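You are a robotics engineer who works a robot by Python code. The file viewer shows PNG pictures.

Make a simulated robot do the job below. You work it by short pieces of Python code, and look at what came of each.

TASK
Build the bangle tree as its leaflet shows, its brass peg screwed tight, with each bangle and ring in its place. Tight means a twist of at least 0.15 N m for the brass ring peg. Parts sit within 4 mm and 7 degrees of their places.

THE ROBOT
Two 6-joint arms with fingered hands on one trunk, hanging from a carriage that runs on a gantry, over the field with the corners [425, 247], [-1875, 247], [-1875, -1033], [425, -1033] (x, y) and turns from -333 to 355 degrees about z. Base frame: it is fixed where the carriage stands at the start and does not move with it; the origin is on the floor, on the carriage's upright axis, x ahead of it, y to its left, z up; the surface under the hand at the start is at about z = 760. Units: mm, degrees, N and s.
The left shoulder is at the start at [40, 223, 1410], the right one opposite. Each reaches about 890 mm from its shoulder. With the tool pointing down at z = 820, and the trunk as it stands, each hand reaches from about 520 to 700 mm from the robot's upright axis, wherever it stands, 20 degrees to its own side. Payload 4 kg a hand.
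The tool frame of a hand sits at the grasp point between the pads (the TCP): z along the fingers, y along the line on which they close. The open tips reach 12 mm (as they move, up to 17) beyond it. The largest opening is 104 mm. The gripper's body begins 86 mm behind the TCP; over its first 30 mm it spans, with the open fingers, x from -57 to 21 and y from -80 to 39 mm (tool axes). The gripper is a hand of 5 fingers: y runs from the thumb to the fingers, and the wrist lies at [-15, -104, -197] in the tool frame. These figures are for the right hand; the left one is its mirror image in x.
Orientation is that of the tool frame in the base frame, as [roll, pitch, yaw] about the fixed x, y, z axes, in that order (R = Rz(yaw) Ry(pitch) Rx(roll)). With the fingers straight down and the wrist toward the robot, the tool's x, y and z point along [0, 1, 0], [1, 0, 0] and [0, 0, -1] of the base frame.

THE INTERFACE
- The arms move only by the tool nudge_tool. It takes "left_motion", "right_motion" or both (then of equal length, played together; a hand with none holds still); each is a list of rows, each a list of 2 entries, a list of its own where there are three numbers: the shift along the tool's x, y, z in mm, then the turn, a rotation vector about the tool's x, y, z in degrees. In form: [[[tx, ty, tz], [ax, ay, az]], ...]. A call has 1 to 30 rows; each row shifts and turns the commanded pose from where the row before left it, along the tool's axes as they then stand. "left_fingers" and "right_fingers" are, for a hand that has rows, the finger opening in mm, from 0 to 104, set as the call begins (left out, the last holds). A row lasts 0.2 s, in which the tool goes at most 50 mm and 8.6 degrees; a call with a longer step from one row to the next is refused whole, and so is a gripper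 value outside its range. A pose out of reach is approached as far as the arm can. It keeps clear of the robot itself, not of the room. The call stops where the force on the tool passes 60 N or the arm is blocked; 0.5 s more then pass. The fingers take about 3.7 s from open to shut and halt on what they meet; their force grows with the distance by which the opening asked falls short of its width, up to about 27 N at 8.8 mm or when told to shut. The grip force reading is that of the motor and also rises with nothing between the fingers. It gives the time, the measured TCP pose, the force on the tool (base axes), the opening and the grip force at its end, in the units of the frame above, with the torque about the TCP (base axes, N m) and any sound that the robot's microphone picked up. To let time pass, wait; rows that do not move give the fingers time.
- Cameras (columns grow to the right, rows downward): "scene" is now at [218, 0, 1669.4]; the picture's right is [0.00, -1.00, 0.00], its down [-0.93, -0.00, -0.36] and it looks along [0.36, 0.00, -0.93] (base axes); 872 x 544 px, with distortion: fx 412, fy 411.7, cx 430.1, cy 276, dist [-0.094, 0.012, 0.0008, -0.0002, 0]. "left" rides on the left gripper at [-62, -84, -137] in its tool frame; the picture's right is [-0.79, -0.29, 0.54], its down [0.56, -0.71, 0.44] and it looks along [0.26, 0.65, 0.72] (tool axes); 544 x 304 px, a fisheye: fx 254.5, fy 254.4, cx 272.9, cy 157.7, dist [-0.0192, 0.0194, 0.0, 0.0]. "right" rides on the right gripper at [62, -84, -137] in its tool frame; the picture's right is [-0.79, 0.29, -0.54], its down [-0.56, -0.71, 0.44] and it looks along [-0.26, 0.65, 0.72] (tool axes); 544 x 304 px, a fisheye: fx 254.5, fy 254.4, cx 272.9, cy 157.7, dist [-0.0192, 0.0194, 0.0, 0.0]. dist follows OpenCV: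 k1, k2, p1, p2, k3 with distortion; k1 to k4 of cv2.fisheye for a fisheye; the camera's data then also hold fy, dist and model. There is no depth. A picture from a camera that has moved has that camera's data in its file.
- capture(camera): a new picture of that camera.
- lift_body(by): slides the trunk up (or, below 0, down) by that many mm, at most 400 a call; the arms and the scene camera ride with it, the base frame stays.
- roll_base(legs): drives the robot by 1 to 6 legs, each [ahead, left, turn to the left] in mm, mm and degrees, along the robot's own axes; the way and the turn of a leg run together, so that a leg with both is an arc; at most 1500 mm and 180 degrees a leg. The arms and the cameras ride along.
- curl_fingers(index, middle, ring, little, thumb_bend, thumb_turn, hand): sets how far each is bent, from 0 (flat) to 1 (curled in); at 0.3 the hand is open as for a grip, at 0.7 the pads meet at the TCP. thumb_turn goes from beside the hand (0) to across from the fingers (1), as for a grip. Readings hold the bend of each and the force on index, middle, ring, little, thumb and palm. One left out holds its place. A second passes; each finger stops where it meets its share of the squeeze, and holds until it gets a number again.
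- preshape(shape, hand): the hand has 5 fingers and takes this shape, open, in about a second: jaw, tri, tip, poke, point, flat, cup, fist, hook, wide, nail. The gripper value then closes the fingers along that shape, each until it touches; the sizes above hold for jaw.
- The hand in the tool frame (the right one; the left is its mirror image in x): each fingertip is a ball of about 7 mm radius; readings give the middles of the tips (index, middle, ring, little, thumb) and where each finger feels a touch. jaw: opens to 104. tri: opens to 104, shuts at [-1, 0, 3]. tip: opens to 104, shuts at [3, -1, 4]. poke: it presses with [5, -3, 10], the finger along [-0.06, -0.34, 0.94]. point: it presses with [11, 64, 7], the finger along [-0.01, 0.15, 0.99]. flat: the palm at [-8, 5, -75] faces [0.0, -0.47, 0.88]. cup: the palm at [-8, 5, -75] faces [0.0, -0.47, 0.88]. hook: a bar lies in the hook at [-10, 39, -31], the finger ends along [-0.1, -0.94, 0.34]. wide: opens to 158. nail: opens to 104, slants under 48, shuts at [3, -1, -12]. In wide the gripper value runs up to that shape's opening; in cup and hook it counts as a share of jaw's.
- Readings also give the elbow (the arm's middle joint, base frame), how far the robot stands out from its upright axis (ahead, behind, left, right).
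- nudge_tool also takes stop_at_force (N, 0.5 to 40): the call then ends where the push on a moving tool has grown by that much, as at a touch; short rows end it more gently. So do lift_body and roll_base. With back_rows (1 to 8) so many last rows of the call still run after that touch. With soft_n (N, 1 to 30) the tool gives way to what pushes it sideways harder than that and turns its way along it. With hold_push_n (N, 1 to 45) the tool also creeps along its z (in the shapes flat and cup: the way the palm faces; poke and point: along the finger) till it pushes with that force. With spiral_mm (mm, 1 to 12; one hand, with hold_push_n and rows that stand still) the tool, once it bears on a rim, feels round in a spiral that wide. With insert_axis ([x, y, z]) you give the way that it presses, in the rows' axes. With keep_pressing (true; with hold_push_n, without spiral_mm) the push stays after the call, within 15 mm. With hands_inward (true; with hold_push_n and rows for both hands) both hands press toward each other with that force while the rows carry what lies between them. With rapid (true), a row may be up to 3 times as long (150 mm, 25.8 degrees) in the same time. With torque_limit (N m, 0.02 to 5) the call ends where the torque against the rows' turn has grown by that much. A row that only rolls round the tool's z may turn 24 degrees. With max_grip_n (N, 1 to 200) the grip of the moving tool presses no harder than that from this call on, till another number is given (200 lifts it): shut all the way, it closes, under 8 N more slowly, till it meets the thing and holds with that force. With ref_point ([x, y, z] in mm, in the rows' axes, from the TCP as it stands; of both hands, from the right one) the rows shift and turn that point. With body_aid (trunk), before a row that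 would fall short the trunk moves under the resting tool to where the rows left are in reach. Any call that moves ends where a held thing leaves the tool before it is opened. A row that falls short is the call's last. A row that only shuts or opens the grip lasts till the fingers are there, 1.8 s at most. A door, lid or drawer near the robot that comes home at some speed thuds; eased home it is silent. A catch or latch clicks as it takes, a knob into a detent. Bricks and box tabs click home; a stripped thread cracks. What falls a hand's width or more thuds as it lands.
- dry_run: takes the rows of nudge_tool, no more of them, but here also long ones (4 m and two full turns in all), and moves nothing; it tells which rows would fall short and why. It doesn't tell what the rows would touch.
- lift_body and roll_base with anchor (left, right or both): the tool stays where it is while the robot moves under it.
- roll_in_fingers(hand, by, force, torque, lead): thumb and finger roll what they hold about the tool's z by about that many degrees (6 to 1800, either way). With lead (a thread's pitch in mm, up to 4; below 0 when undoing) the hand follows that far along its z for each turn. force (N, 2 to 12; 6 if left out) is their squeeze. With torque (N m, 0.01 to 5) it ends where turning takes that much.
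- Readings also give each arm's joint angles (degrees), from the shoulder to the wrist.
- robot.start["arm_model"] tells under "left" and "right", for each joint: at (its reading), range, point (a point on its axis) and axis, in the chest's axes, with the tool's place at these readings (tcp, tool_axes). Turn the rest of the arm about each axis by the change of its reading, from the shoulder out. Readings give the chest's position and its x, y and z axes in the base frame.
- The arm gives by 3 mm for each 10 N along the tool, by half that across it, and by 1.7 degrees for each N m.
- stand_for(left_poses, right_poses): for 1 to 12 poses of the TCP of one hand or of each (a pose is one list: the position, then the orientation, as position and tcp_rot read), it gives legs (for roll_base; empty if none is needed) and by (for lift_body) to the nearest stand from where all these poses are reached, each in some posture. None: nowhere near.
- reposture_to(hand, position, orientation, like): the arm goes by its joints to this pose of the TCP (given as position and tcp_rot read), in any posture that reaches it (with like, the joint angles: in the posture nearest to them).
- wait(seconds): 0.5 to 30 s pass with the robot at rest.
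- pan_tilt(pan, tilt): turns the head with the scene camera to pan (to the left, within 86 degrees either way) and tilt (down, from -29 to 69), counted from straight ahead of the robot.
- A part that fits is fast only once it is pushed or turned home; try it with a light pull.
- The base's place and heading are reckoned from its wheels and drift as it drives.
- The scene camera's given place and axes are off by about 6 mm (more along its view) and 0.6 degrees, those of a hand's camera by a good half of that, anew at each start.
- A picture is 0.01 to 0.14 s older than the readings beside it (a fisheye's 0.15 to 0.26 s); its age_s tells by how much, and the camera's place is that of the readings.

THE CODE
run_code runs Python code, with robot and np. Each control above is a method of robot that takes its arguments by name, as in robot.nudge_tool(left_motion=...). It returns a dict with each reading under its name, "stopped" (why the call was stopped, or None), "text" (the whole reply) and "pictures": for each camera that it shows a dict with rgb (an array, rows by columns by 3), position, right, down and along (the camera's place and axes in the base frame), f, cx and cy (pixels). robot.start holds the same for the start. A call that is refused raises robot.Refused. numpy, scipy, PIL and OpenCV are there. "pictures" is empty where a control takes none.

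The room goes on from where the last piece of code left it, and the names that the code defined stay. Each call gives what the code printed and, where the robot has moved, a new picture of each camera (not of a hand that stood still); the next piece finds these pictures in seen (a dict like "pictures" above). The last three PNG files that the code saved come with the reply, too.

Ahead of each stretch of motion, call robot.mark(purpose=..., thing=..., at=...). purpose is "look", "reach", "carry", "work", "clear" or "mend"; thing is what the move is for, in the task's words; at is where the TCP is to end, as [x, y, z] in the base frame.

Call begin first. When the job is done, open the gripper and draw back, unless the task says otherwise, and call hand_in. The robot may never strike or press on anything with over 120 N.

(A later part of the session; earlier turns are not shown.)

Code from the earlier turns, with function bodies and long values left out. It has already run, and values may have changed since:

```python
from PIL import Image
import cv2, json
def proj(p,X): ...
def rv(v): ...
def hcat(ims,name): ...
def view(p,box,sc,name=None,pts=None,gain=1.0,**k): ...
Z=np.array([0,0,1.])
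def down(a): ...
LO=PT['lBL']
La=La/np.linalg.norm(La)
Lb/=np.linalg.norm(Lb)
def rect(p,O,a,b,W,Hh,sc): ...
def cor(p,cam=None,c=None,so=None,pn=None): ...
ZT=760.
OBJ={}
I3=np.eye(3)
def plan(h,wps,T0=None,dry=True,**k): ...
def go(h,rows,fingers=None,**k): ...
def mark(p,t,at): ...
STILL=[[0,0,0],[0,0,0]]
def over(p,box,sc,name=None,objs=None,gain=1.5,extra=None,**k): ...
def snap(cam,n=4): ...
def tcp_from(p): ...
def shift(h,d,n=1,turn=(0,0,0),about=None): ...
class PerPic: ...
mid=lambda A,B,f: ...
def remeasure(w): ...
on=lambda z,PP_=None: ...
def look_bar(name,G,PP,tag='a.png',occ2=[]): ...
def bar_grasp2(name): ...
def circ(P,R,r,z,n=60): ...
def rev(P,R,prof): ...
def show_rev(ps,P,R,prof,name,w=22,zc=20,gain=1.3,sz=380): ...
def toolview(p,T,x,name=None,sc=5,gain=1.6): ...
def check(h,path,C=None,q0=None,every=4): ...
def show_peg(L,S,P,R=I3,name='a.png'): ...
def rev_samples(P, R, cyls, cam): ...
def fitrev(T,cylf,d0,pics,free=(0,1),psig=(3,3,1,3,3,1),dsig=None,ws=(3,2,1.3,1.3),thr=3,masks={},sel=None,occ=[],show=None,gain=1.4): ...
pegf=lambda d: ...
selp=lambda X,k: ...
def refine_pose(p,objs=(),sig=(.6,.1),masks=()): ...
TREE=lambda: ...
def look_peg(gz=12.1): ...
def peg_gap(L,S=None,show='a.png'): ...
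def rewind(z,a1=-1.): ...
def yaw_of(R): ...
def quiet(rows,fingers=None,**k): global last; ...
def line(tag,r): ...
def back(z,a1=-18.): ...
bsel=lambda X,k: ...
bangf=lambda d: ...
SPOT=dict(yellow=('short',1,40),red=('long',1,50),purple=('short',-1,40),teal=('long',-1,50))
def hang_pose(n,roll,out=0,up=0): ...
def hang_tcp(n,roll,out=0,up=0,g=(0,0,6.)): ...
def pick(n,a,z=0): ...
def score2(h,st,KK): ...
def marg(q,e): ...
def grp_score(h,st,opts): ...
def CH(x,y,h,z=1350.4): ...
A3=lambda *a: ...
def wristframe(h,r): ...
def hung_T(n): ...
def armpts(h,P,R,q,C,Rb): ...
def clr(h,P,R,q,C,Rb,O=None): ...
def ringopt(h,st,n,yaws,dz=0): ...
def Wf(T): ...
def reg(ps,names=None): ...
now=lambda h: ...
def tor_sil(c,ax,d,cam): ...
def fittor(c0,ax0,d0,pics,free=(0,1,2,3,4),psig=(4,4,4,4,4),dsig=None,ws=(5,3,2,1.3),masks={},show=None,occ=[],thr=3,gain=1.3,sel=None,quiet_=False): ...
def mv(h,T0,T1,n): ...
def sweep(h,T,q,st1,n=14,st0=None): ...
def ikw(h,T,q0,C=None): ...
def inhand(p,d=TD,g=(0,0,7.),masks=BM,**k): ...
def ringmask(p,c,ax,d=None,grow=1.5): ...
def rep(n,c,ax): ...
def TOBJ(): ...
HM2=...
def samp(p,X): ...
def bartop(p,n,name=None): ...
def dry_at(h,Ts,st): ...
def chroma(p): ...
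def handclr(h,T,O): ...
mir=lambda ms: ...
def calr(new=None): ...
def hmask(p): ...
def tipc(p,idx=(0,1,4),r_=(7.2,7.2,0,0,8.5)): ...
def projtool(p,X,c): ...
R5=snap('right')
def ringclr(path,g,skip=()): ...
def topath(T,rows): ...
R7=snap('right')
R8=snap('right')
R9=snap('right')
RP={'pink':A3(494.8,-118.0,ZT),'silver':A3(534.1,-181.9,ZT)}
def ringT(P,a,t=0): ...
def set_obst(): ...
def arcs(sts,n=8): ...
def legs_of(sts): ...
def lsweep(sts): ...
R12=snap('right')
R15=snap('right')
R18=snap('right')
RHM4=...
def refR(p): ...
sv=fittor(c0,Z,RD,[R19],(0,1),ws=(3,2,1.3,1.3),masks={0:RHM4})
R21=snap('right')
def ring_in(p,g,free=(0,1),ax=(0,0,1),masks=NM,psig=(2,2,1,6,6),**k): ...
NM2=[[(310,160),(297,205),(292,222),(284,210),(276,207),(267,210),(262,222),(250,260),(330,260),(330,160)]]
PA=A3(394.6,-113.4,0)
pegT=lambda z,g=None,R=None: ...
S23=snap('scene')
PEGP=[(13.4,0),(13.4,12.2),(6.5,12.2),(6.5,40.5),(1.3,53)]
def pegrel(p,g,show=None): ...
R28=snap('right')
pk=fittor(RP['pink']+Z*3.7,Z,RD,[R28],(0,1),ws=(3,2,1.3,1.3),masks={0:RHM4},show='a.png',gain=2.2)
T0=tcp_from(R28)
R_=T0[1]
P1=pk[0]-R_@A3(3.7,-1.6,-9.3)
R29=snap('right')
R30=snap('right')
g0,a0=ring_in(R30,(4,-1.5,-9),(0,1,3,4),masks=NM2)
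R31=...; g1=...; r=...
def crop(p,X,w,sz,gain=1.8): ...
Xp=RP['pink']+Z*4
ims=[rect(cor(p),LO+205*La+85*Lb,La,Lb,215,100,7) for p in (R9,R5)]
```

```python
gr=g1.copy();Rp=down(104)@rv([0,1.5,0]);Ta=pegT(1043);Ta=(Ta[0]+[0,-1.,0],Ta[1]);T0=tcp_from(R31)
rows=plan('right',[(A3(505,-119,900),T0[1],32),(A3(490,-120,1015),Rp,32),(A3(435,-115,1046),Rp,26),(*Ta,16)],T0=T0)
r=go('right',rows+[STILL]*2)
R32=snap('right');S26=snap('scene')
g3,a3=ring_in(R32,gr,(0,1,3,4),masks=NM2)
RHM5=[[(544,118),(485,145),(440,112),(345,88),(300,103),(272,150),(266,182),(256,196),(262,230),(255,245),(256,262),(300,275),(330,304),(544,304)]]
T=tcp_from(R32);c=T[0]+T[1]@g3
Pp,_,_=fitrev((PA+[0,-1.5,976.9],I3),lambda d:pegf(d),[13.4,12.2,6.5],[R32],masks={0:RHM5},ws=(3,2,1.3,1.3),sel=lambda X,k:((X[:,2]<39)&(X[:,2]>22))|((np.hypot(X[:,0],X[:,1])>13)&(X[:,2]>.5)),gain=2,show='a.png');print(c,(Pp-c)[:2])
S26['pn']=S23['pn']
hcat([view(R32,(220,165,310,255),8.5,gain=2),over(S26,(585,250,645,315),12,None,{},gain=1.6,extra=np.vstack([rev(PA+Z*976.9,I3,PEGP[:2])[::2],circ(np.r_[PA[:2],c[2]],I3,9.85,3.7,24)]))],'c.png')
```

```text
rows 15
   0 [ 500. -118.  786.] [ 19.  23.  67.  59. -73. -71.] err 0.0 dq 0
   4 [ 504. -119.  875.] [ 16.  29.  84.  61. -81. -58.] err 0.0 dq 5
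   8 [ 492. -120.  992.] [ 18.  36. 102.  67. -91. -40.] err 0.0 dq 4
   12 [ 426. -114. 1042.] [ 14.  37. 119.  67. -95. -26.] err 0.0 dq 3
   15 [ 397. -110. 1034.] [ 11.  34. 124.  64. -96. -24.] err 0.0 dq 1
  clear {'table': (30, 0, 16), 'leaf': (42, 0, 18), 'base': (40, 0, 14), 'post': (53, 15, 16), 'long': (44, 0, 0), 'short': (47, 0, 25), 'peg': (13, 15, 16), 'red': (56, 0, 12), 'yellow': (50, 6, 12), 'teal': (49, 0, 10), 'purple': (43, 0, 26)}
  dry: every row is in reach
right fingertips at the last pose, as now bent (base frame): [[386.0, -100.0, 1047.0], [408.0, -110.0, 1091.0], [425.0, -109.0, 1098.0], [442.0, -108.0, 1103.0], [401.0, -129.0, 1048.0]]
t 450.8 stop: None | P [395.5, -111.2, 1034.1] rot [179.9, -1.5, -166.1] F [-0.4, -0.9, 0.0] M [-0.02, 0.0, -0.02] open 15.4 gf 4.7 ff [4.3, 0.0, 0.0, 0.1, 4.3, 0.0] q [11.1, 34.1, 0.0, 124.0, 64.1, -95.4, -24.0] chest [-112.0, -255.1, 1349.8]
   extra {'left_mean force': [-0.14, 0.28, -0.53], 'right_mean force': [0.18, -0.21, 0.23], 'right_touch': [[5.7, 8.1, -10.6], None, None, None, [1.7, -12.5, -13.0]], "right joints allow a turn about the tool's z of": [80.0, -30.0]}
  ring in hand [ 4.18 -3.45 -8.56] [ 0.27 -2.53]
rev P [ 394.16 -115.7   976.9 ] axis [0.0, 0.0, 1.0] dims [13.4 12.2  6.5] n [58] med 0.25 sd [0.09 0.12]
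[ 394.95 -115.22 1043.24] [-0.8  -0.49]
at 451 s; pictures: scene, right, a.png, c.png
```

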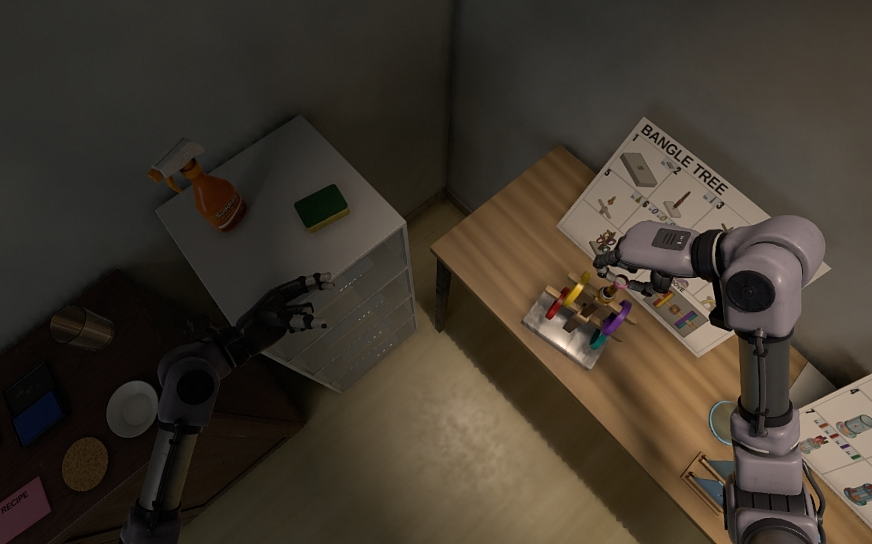

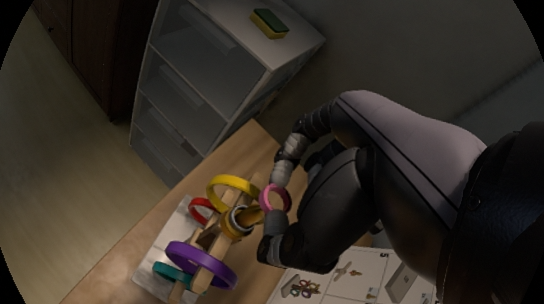

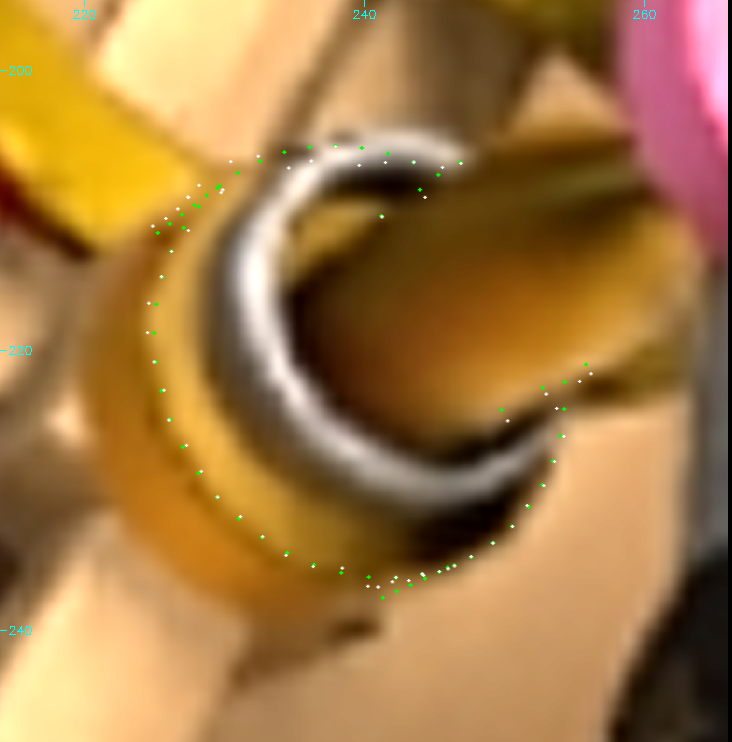

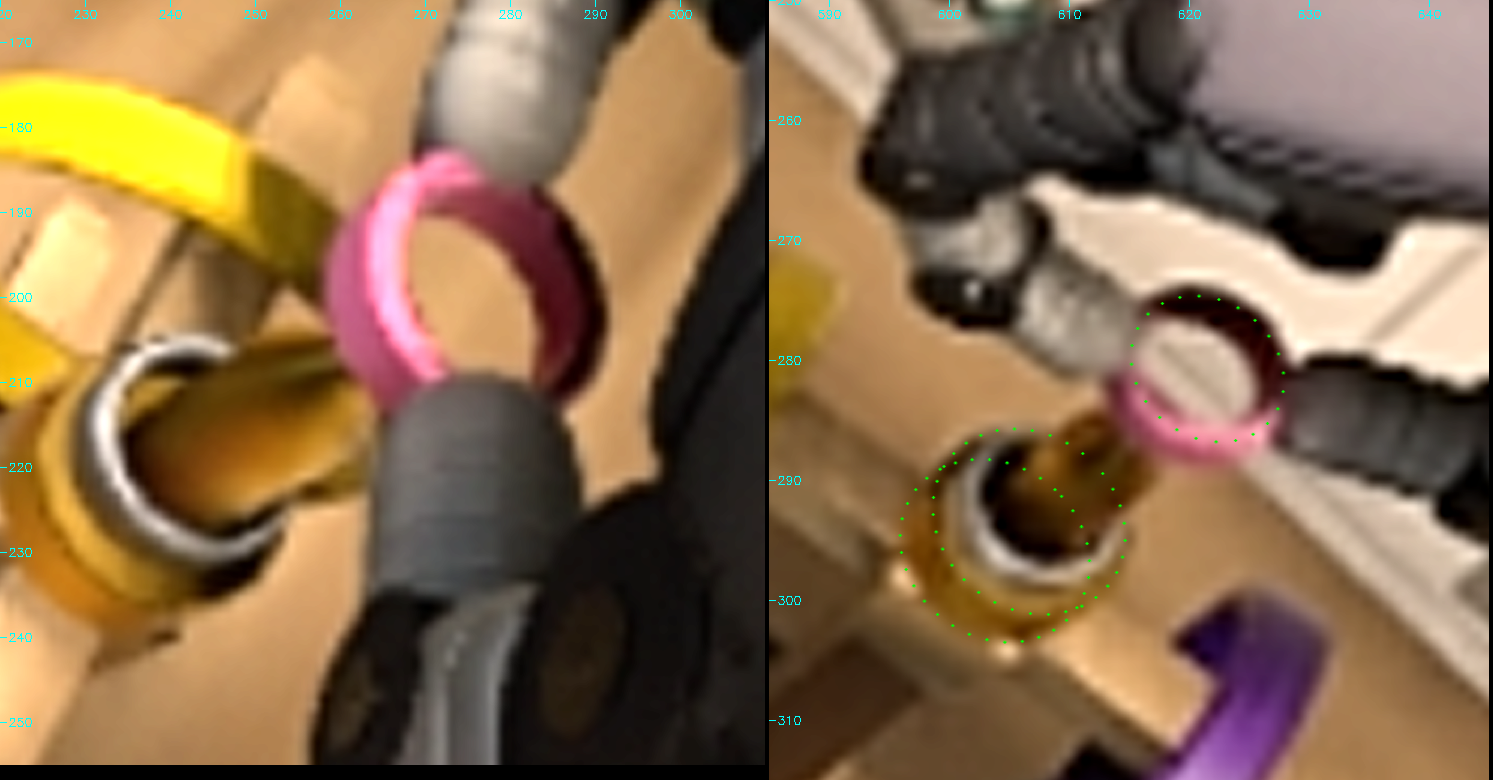

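```python
r=go('right',shift('right',A3(-.5,-.5,-9),2)+shift('right',A3(0,0,-26),6)+shift('right',A3(0,0,-6),3),stop_at_force=1.8)
R33=snap('right');S27=snap('scene')
hcat([view(R33,(230,145,330,255),7,gain=2),view(S27,(580,255,640,320),11.8,gain=1.6)],'a.png')
```

```text
t 453.4 stop: None | P [395.6, -111.9, 994.2] rot [179.9, -1.5, -166.1] F [-0.1, 0.4, 0.3] M [-0.03, 0.02, 0.0] open 15.8 gf 5.0 ff [4.5, 0.0, 0.1, 0.0, 4.6, 0.0] q [7.5, 30.7, 0.0, 120.9, 59.8, -92.7, -29.6] chest [-112.0, -255.1, 1349.8]
   extra {'right_touch': [[4.9, 8.4, -10.3], None, None, None, [1.5, -13.4, -13.3]], "right joints allow a turn about the tool's z of": [90.0, -40.0]}
at 453 s; pictures: scene, right, a.png
```

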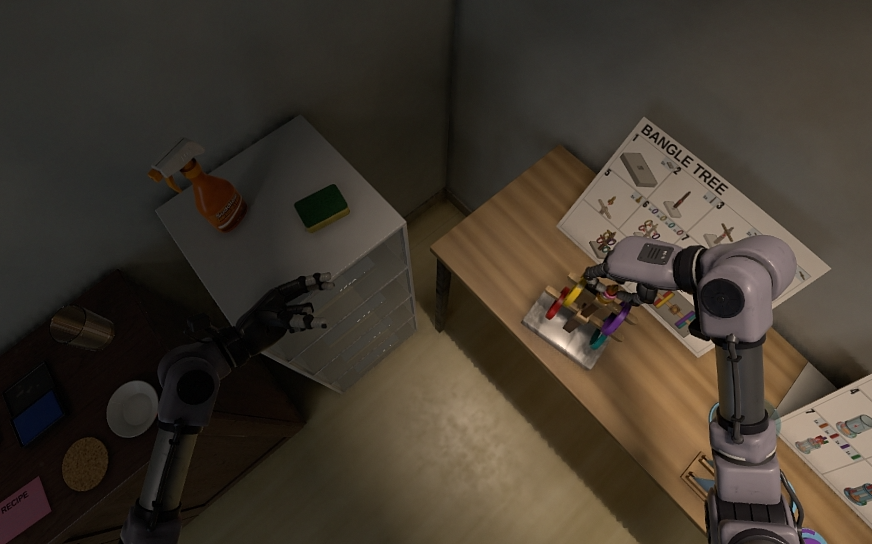

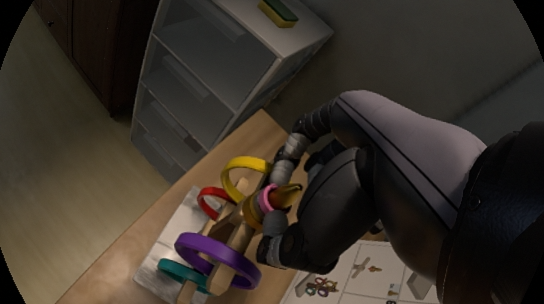

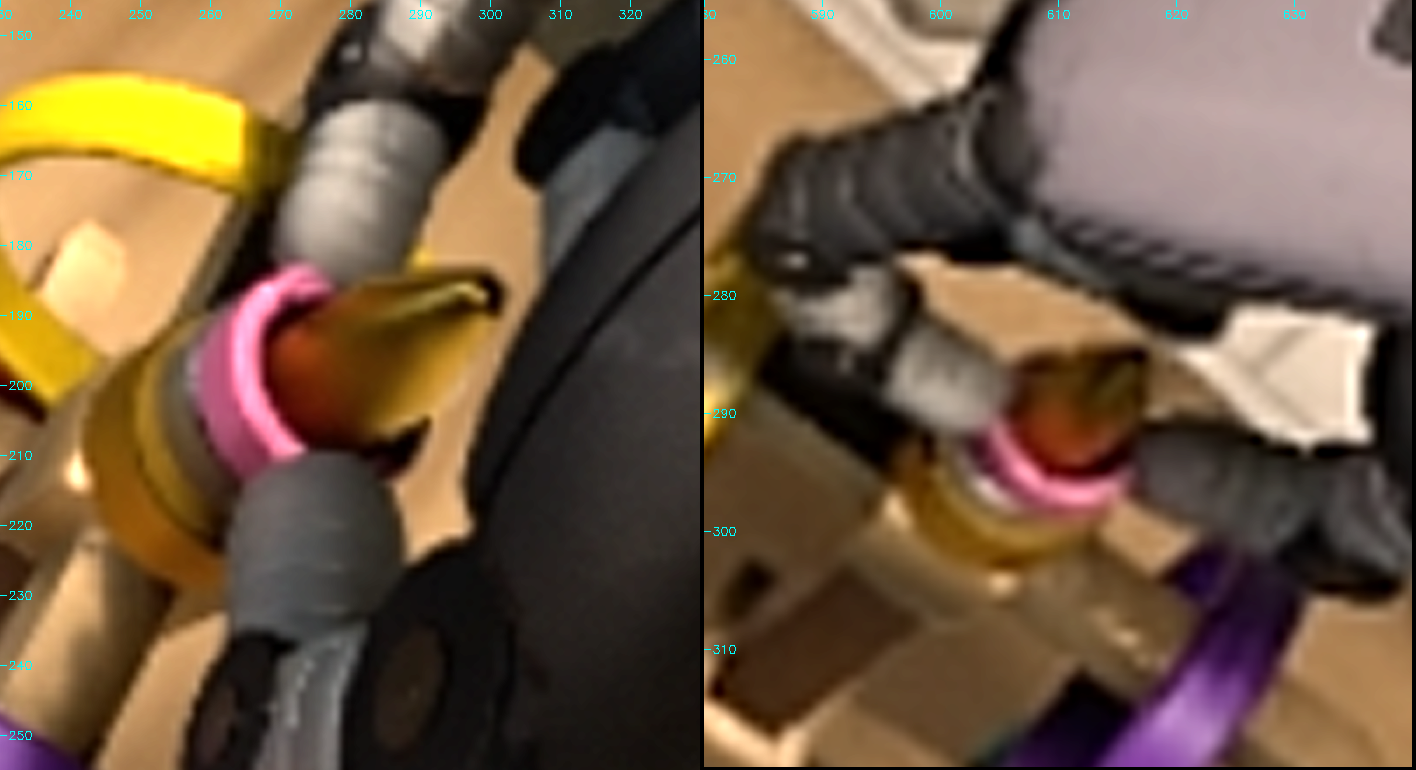

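```python
Tend=(A3(420,-205,1040),down(104)@rv([8,0,0]))
mark('clear','pink ring',Tend[0])
r=go('right',[STILL]*4,32)
R34=snap('right');S28=snap('scene')
hcat([view(R34,(230,145,330,255),7,gain=2),view(S28,(580,255,640,320),11.8,gain=1.6)],'a.png')
T0=now('right')
for Te in [(A3(450,-190,1050),down(104)),(A3(470,-200,1050),down(112)@rv([-12,0,0])),(A3(480,-190,1060),down(115)@rv([-20,0,0]))]:
    print(Te[1][:,2]);plan('right',[(T0[0]+Z*52+[1,0,0],T0[1],16),Te],T0=T0)
```

```text
t 455.2 stop: None | P [395.6, -111.9, 994.4] rot [179.9, -1.5, -166.1] F [-0.2, -0.2, 0.6] M [0.02, -0.03, -0.02] open 32.8 gf 0.1 ff [0.0, 0.1, 0.1, 0.0, 0.0, 0.0] q [7.5, 30.7, 0.0, 120.9, 59.8, -92.7, -29.5] chest [-112.0, -255.1, 1349.8]
   extra {'left_mean force': [-0.02, 0.07, -0.15], 'right_mean force': [-0.02, 0.14, -0.15], "right joints allow a turn about the tool's z of": [90.0, -40.0]}
[-0. -0. -1.]
rows 8
   0 [ 397. -112.  994.] [  8.  31. 121.  60. -93. -29.] err 0.0 dq 0
   4 [ 400. -115. 1037.] [ 11.  36. 124.  66. -94. -24.] err 0.0 dq 3
   8 [ 450. -190. 1050.] [ -4.  72. 122.  89. -63. -29.] err 0.0 dq 5
  clear {'post': (17, 0, 16), 'short': (27, 0, 16), 'peg': (-6, 1, 20), 'yellow': (27, 0, 14), 'purple': (26, 0, 17)}
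  dry: every row is in reach
right fingertips at the last pose, as now bent (base frame): [[436.0, -170.0, 1060.0], [460.0, -191.0, 1097.0], [476.0, -190.0, 1105.0], [493.0, -189.0, 1111.0], [455.0, -213.0, 1062.0]]
[-0.08  0.19 -0.98]
rows 8
   0 [ 397. -112.  994.] [  8.  31. 121.  60. -93. -29.] err 0.0 dq 0
   4 [ 402. -118. 1039.] [ 10.  38. 124.  68. -92. -24.] err 0.0 dq 5
   8 [ 470. -200. 1050.] [ -6.  78. 110. 117. -56. -58.] err 0.0 dq 5
  clear {'post': (17, 0, 16), 'short': (27, 0, 16), 'peg': (-6, 1, 20), 'yellow': (27, 0, 14), 'purple': (26, 0, 17)}
  dry: every row is in reach
right fingertips at the last pose, as now bent (base frame): [[455.0, -185.0, 1065.0], [484.0, -209.0, 1095.0], [500.0, -207.0, 1102.0], [517.0, -205.0, 1108.0], [479.0, -224.0, 1057.0]]
[-0.14  0.31 -0.94]
rows 9
   0 [ 397. -112.  994.] [  8.  31. 121.  60. -93. -29.] err 0.0 dq 0
   4 [ 399. -113. 1036.] [ 11.  36. 124.  66. -94. -24.] err 0.0 dq 3
   8 [ 474. -184. 1059.] [  0.  72. 105. 119. -63. -62.] err 0.0 dq 13
   9 [ 480. -190. 1060.] [  1.  72. 102. 123. -64. -66.] err 0.0 dq 4
  clear {'post': (17, 0, 16), 'short': (27, 0, 16), 'peg': (-6, 1, 20), 'yellow': (27, 0, 14), 'purple': (26, 0, 17)}
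  dry: every row is in reach
right fingertips at the last pose, as now bent (base frame): [[465.0, -178.0, 1077.0], [497.0, -203.0, 1103.0], [514.0, -202.0, 1110.0], [530.0, -199.0, 1114.0], [491.0, -214.0, 1063.0]]
at 455 s; pictures: scene, right, a.png
```

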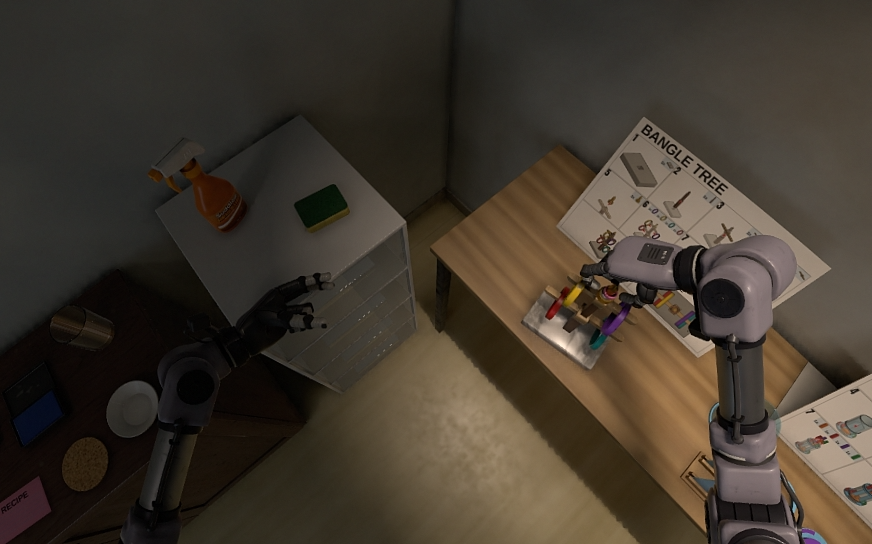

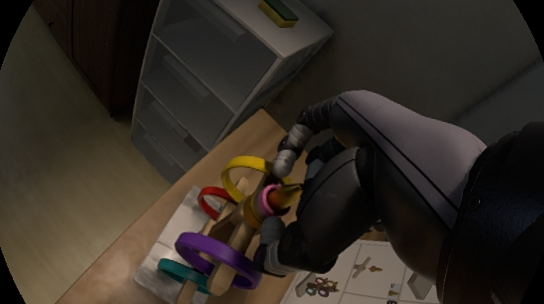

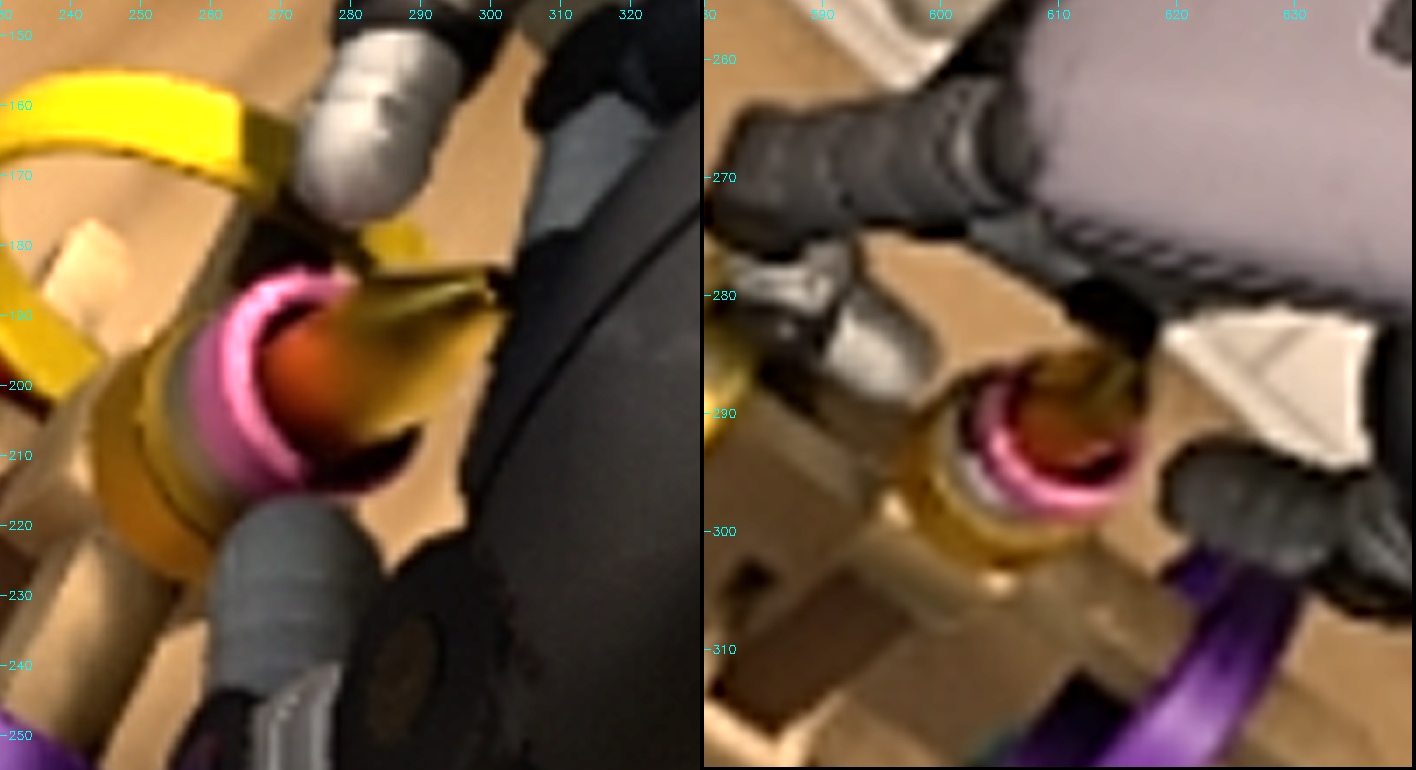

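```python
Te=(A3(492,-168,1090),down(112)@rv([-8,0,0]))
mark('clear','pink ring',Te[0])
rows=plan('right',[(T0[0]+Z*54+[1,0,0],T0[1],16),(*Te,32)],T0=T0)
r=go('right',rows+[STILL]*2)
R35=snap('right');S29=snap('scene');L60=snap('left')
hcat([view(R35,(130,90,300,240),4.6,gain=1.8,ticks=20),view(S29,(515,255,650,380),5.5,gain=1.5,ticks=20)],'a.png')
```

```text
rows 10
   0 [ 397. -112.  994.] [  8.  31. 121.  60. -93. -29.] err 0.0 dq 0
   4 [ 398. -112. 1037.] [ 11.  35. 124.  65. -95. -24.] err 0.0 dq 2
   8 [ 469. -154. 1080.] [ 12.  59. 113.  92. -79. -37.] err 0.0 dq 8
   10 [ 492. -168. 1090.] [ 14.  62. 108.  99. -79. -44.] err 0.0 dq 2
  clear {'post': (17, 0, 16), 'short': (27, 0, 16), 'peg': (-6, 1, 20), 'yellow': (27, 0, 14), 'purple': (26, 0, 17)}
  dry: every row is in reach
right fingertips at the last pose, as now bent (base frame): [[476.0, -152.0, 1103.0], [505.0, -174.0, 1136.0], [521.0, -171.0, 1144.0], [537.0, -169.0, 1149.0], [501.0, -191.0, 1099.0]]
t 457.7 stop: None | P [490.4, -167.5, 1089.8] rot [172.0, 0.0, -157.9] F [0.5, -1.3, -0.1] M [0.01, 0.02, 0.0] open 32.7 gf 0.1 ff [0.0, 0.0, 0.0, 0.0, 0.0, 0.0] q [13.6, 61.9, 0.0, 107.8, 98.8, -78.9, -43.9] chest [-112.0, -255.0, 1349.8]
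   extra {'left_mean force': [0.21, 0.18, -0.05], 'right_mean force': [-0.39, 0.21, 0.16], "right joints allow a turn about the tool's z of": [30.0, -30.0]}
at 458 s; pictures: scene, right, a.png
```

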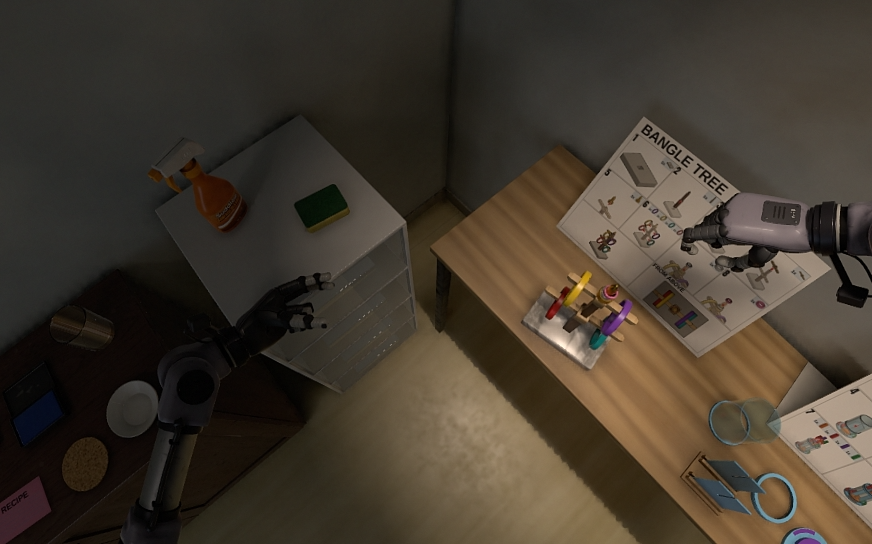

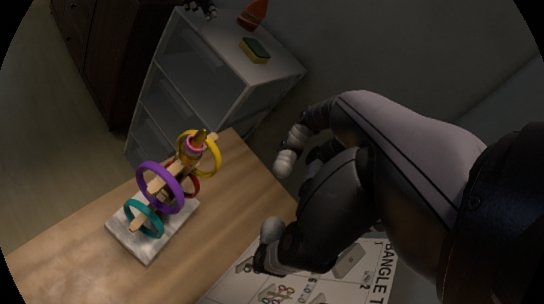

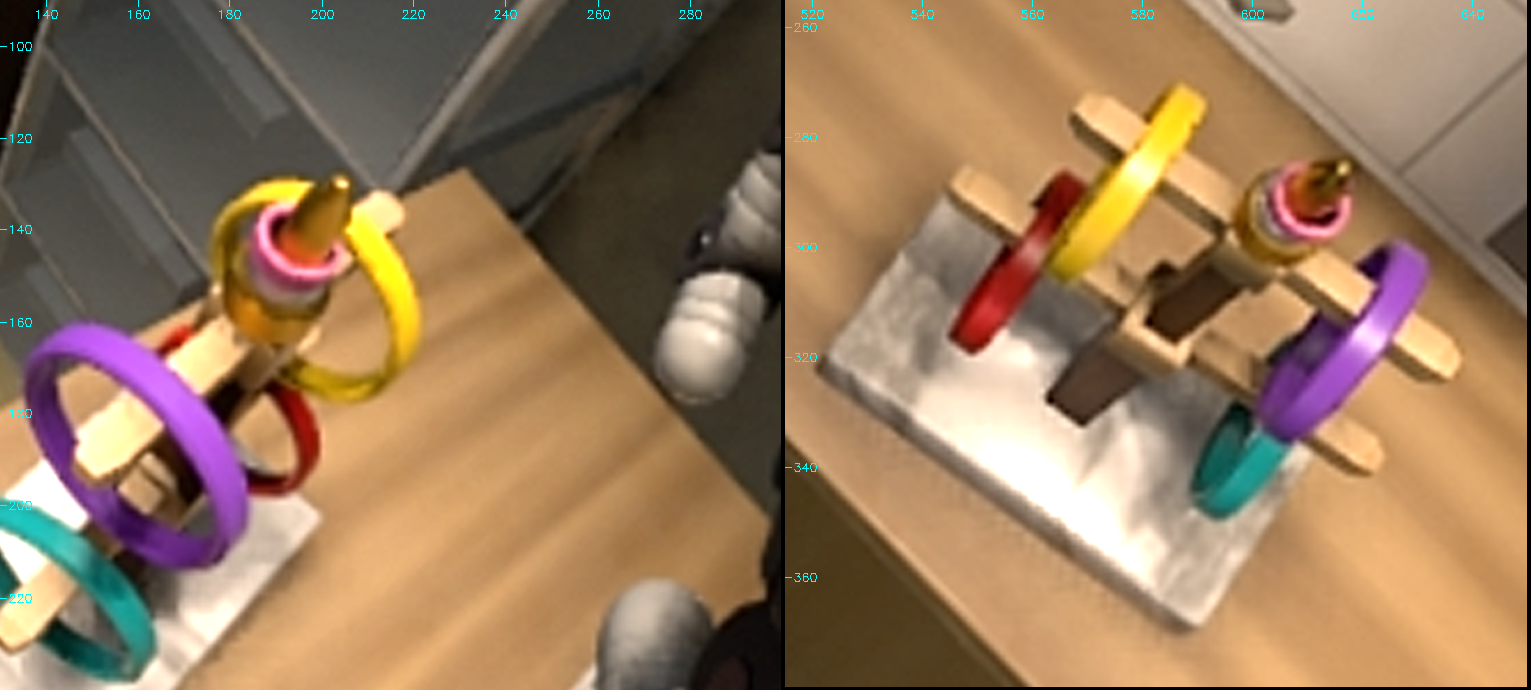

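```python
BO=[('base',OBJ['base'],TREE())]
S29['pn']=S23['pn'].copy();refine_pose(S29,TOBJ()+BO,sig=(3,.15),masks=hmask(S29))
for k in range(2): refine_pose(R35,TOBJ()+BO,sig=(3,.3),masks=RHM4+hmask(R35));refine_pose(L60,TOBJ(),sig=(3,.3),masks=HM2+hmask(L60))
Pb,Rb_=OBJ['base'];ex={0:[],1:[],2:[]};pics=[S29,R35,L60]
for n in SPOT:
    c_,R_=hang_pose(n,0);ms={}
    for k,p in enumerate(pics[:2]):
        cp=cor(p)['position'];ms[k]=sum([ringmask(p,hang_pose(m,0)[0],hang_pose(m,0)[1][:,2]) for m in SPOT if m!=n and np.linalg.norm(hang_pose(m,0)[0]-cp)<np.linalg.norm(c_-cp)],[])
        ms[k].append(cv2.convexHull(proj(cor(p),rev(PA+Z*976.9,I3,[(14,0),(14,12),(13,28),(7,42),(2,55)])).astype(np.float32))[:,0])
    c,a_,_=fittor(c_,R_[:,2],[34.5,2.3,5.1,1.08],pics[:2],masks=ms,occ=TREE(),ws=(2,1.3,1.3),quiet_=True);rep(n,c,a_)
    l=Rb_.T@(c-Pb);aa=Rb_.T@a_;print('      vs base: u',l[0].round(1),'v',l[1].round(1),'z',l[2].round(1),'angle',np.degrees(np.arccos(abs(aa[1]))).round(1))
RPROF=[(13.4,12.2),(11,12.2),(11,19.4),(11,26.6),(8.6,26.6)]
show_rev([R35,S29,L60],PA+Z*976.9,I3,RPROF[:1]+RPROF[3:4],'a.png',w=20,zc=22,gain=1.6,sz=500)
hcat([view(L60,(290,240,420,304),8,gain=1.6,ticks=20)],'b.png')
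```

```text
refined scene 34 [ 2.54  2.79 -1.39  0.18 -0.05 -0.08] 0.28 
refined right 5 [ 0.58  0.52 -0.42  0.07  0.12  0.06] 0.45 [ 492.75 -167.52 1090.46]
refined left 20 [-1.31  0.24  1.52 -0.01  0.1   0.06] 0.23 [ 43.59 183.3  984.32]
refined right 5 [ 0.18  0.81 -0.35  0.11  0.18  0.05] 0.44 [ 492.74 -167.62 1090.18]
refined left 19 [-1.11  0.65  0.58  0.03  0.06  0.04] 0.23 [ 42.86 183.03 984.91]
   yellow on bar: u -0.57 along 40.34 (want 40 ) gap 1.21 yaw 0.2 tilt -0.7
      vs base: u 0.9 v 40.1 z 181.6 angle 0.7
   red on bar: u -0.06 along 48.99 (want 50 ) gap 0.23 yaw 1.1 tilt 0.5
      vs base: u -1.1 v 48.8 z 90.5 angle 3.4
   purple on bar: u 0.12 along 41.36 (want 40 ) gap -0.09 yaw 1.5 tilt 0.1
      vs base: u 0.5 v -41.6 z 179.9 angle 0.9
   teal on bar: u -0.16 along 50.87 (want 50 ) gap 0.72 yaw 2.2 tilt 0.5
      vs base: u 2.7 v -51.0 z 90.8 angle 4.5
at 458 s; pictures: a.png, b.png
```

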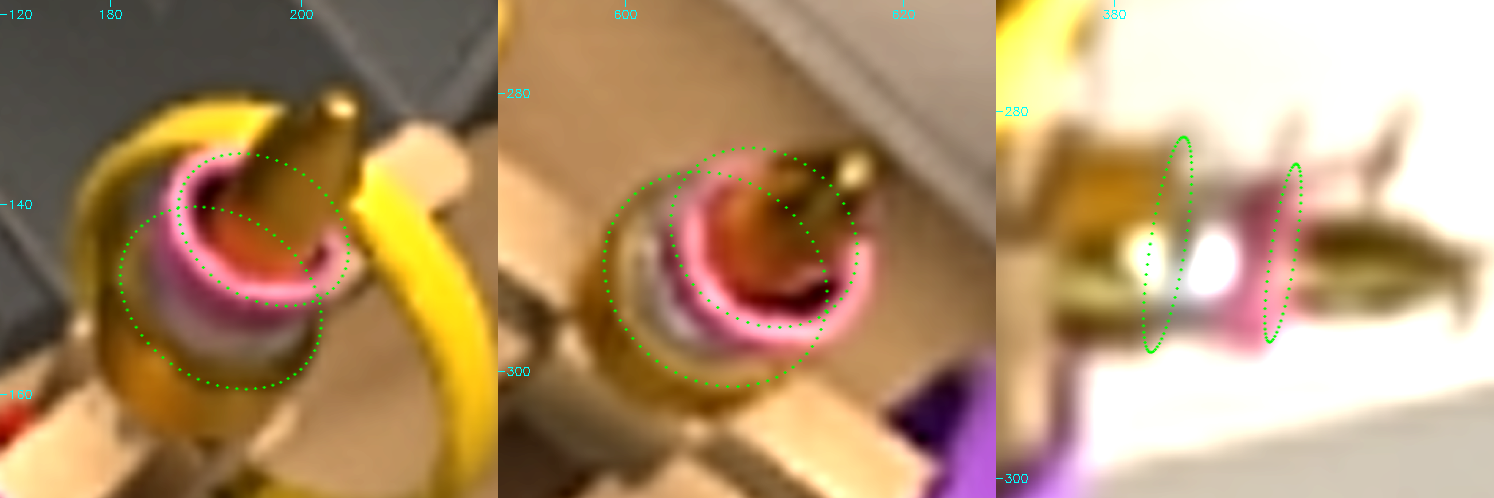

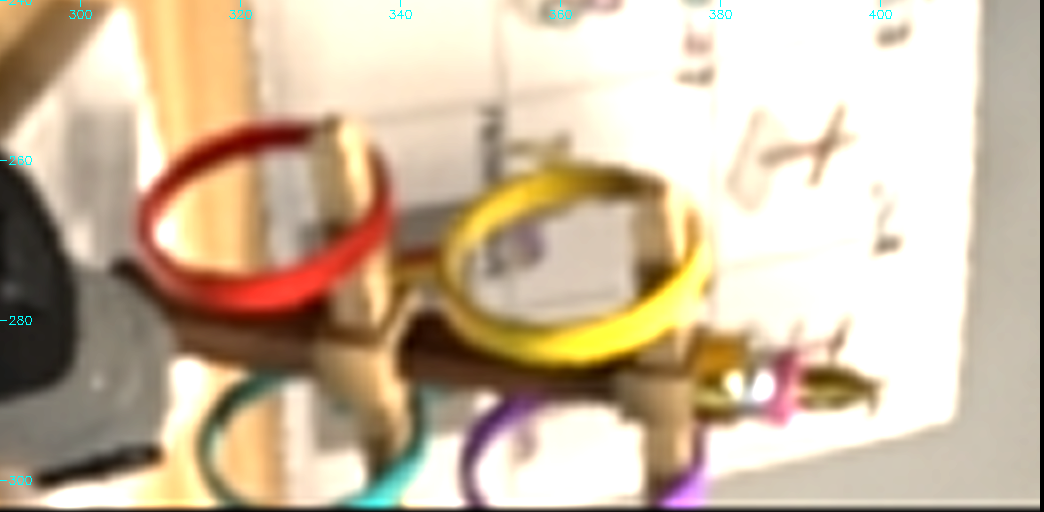

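Request:
hand_in()

```text
Handed in.
```

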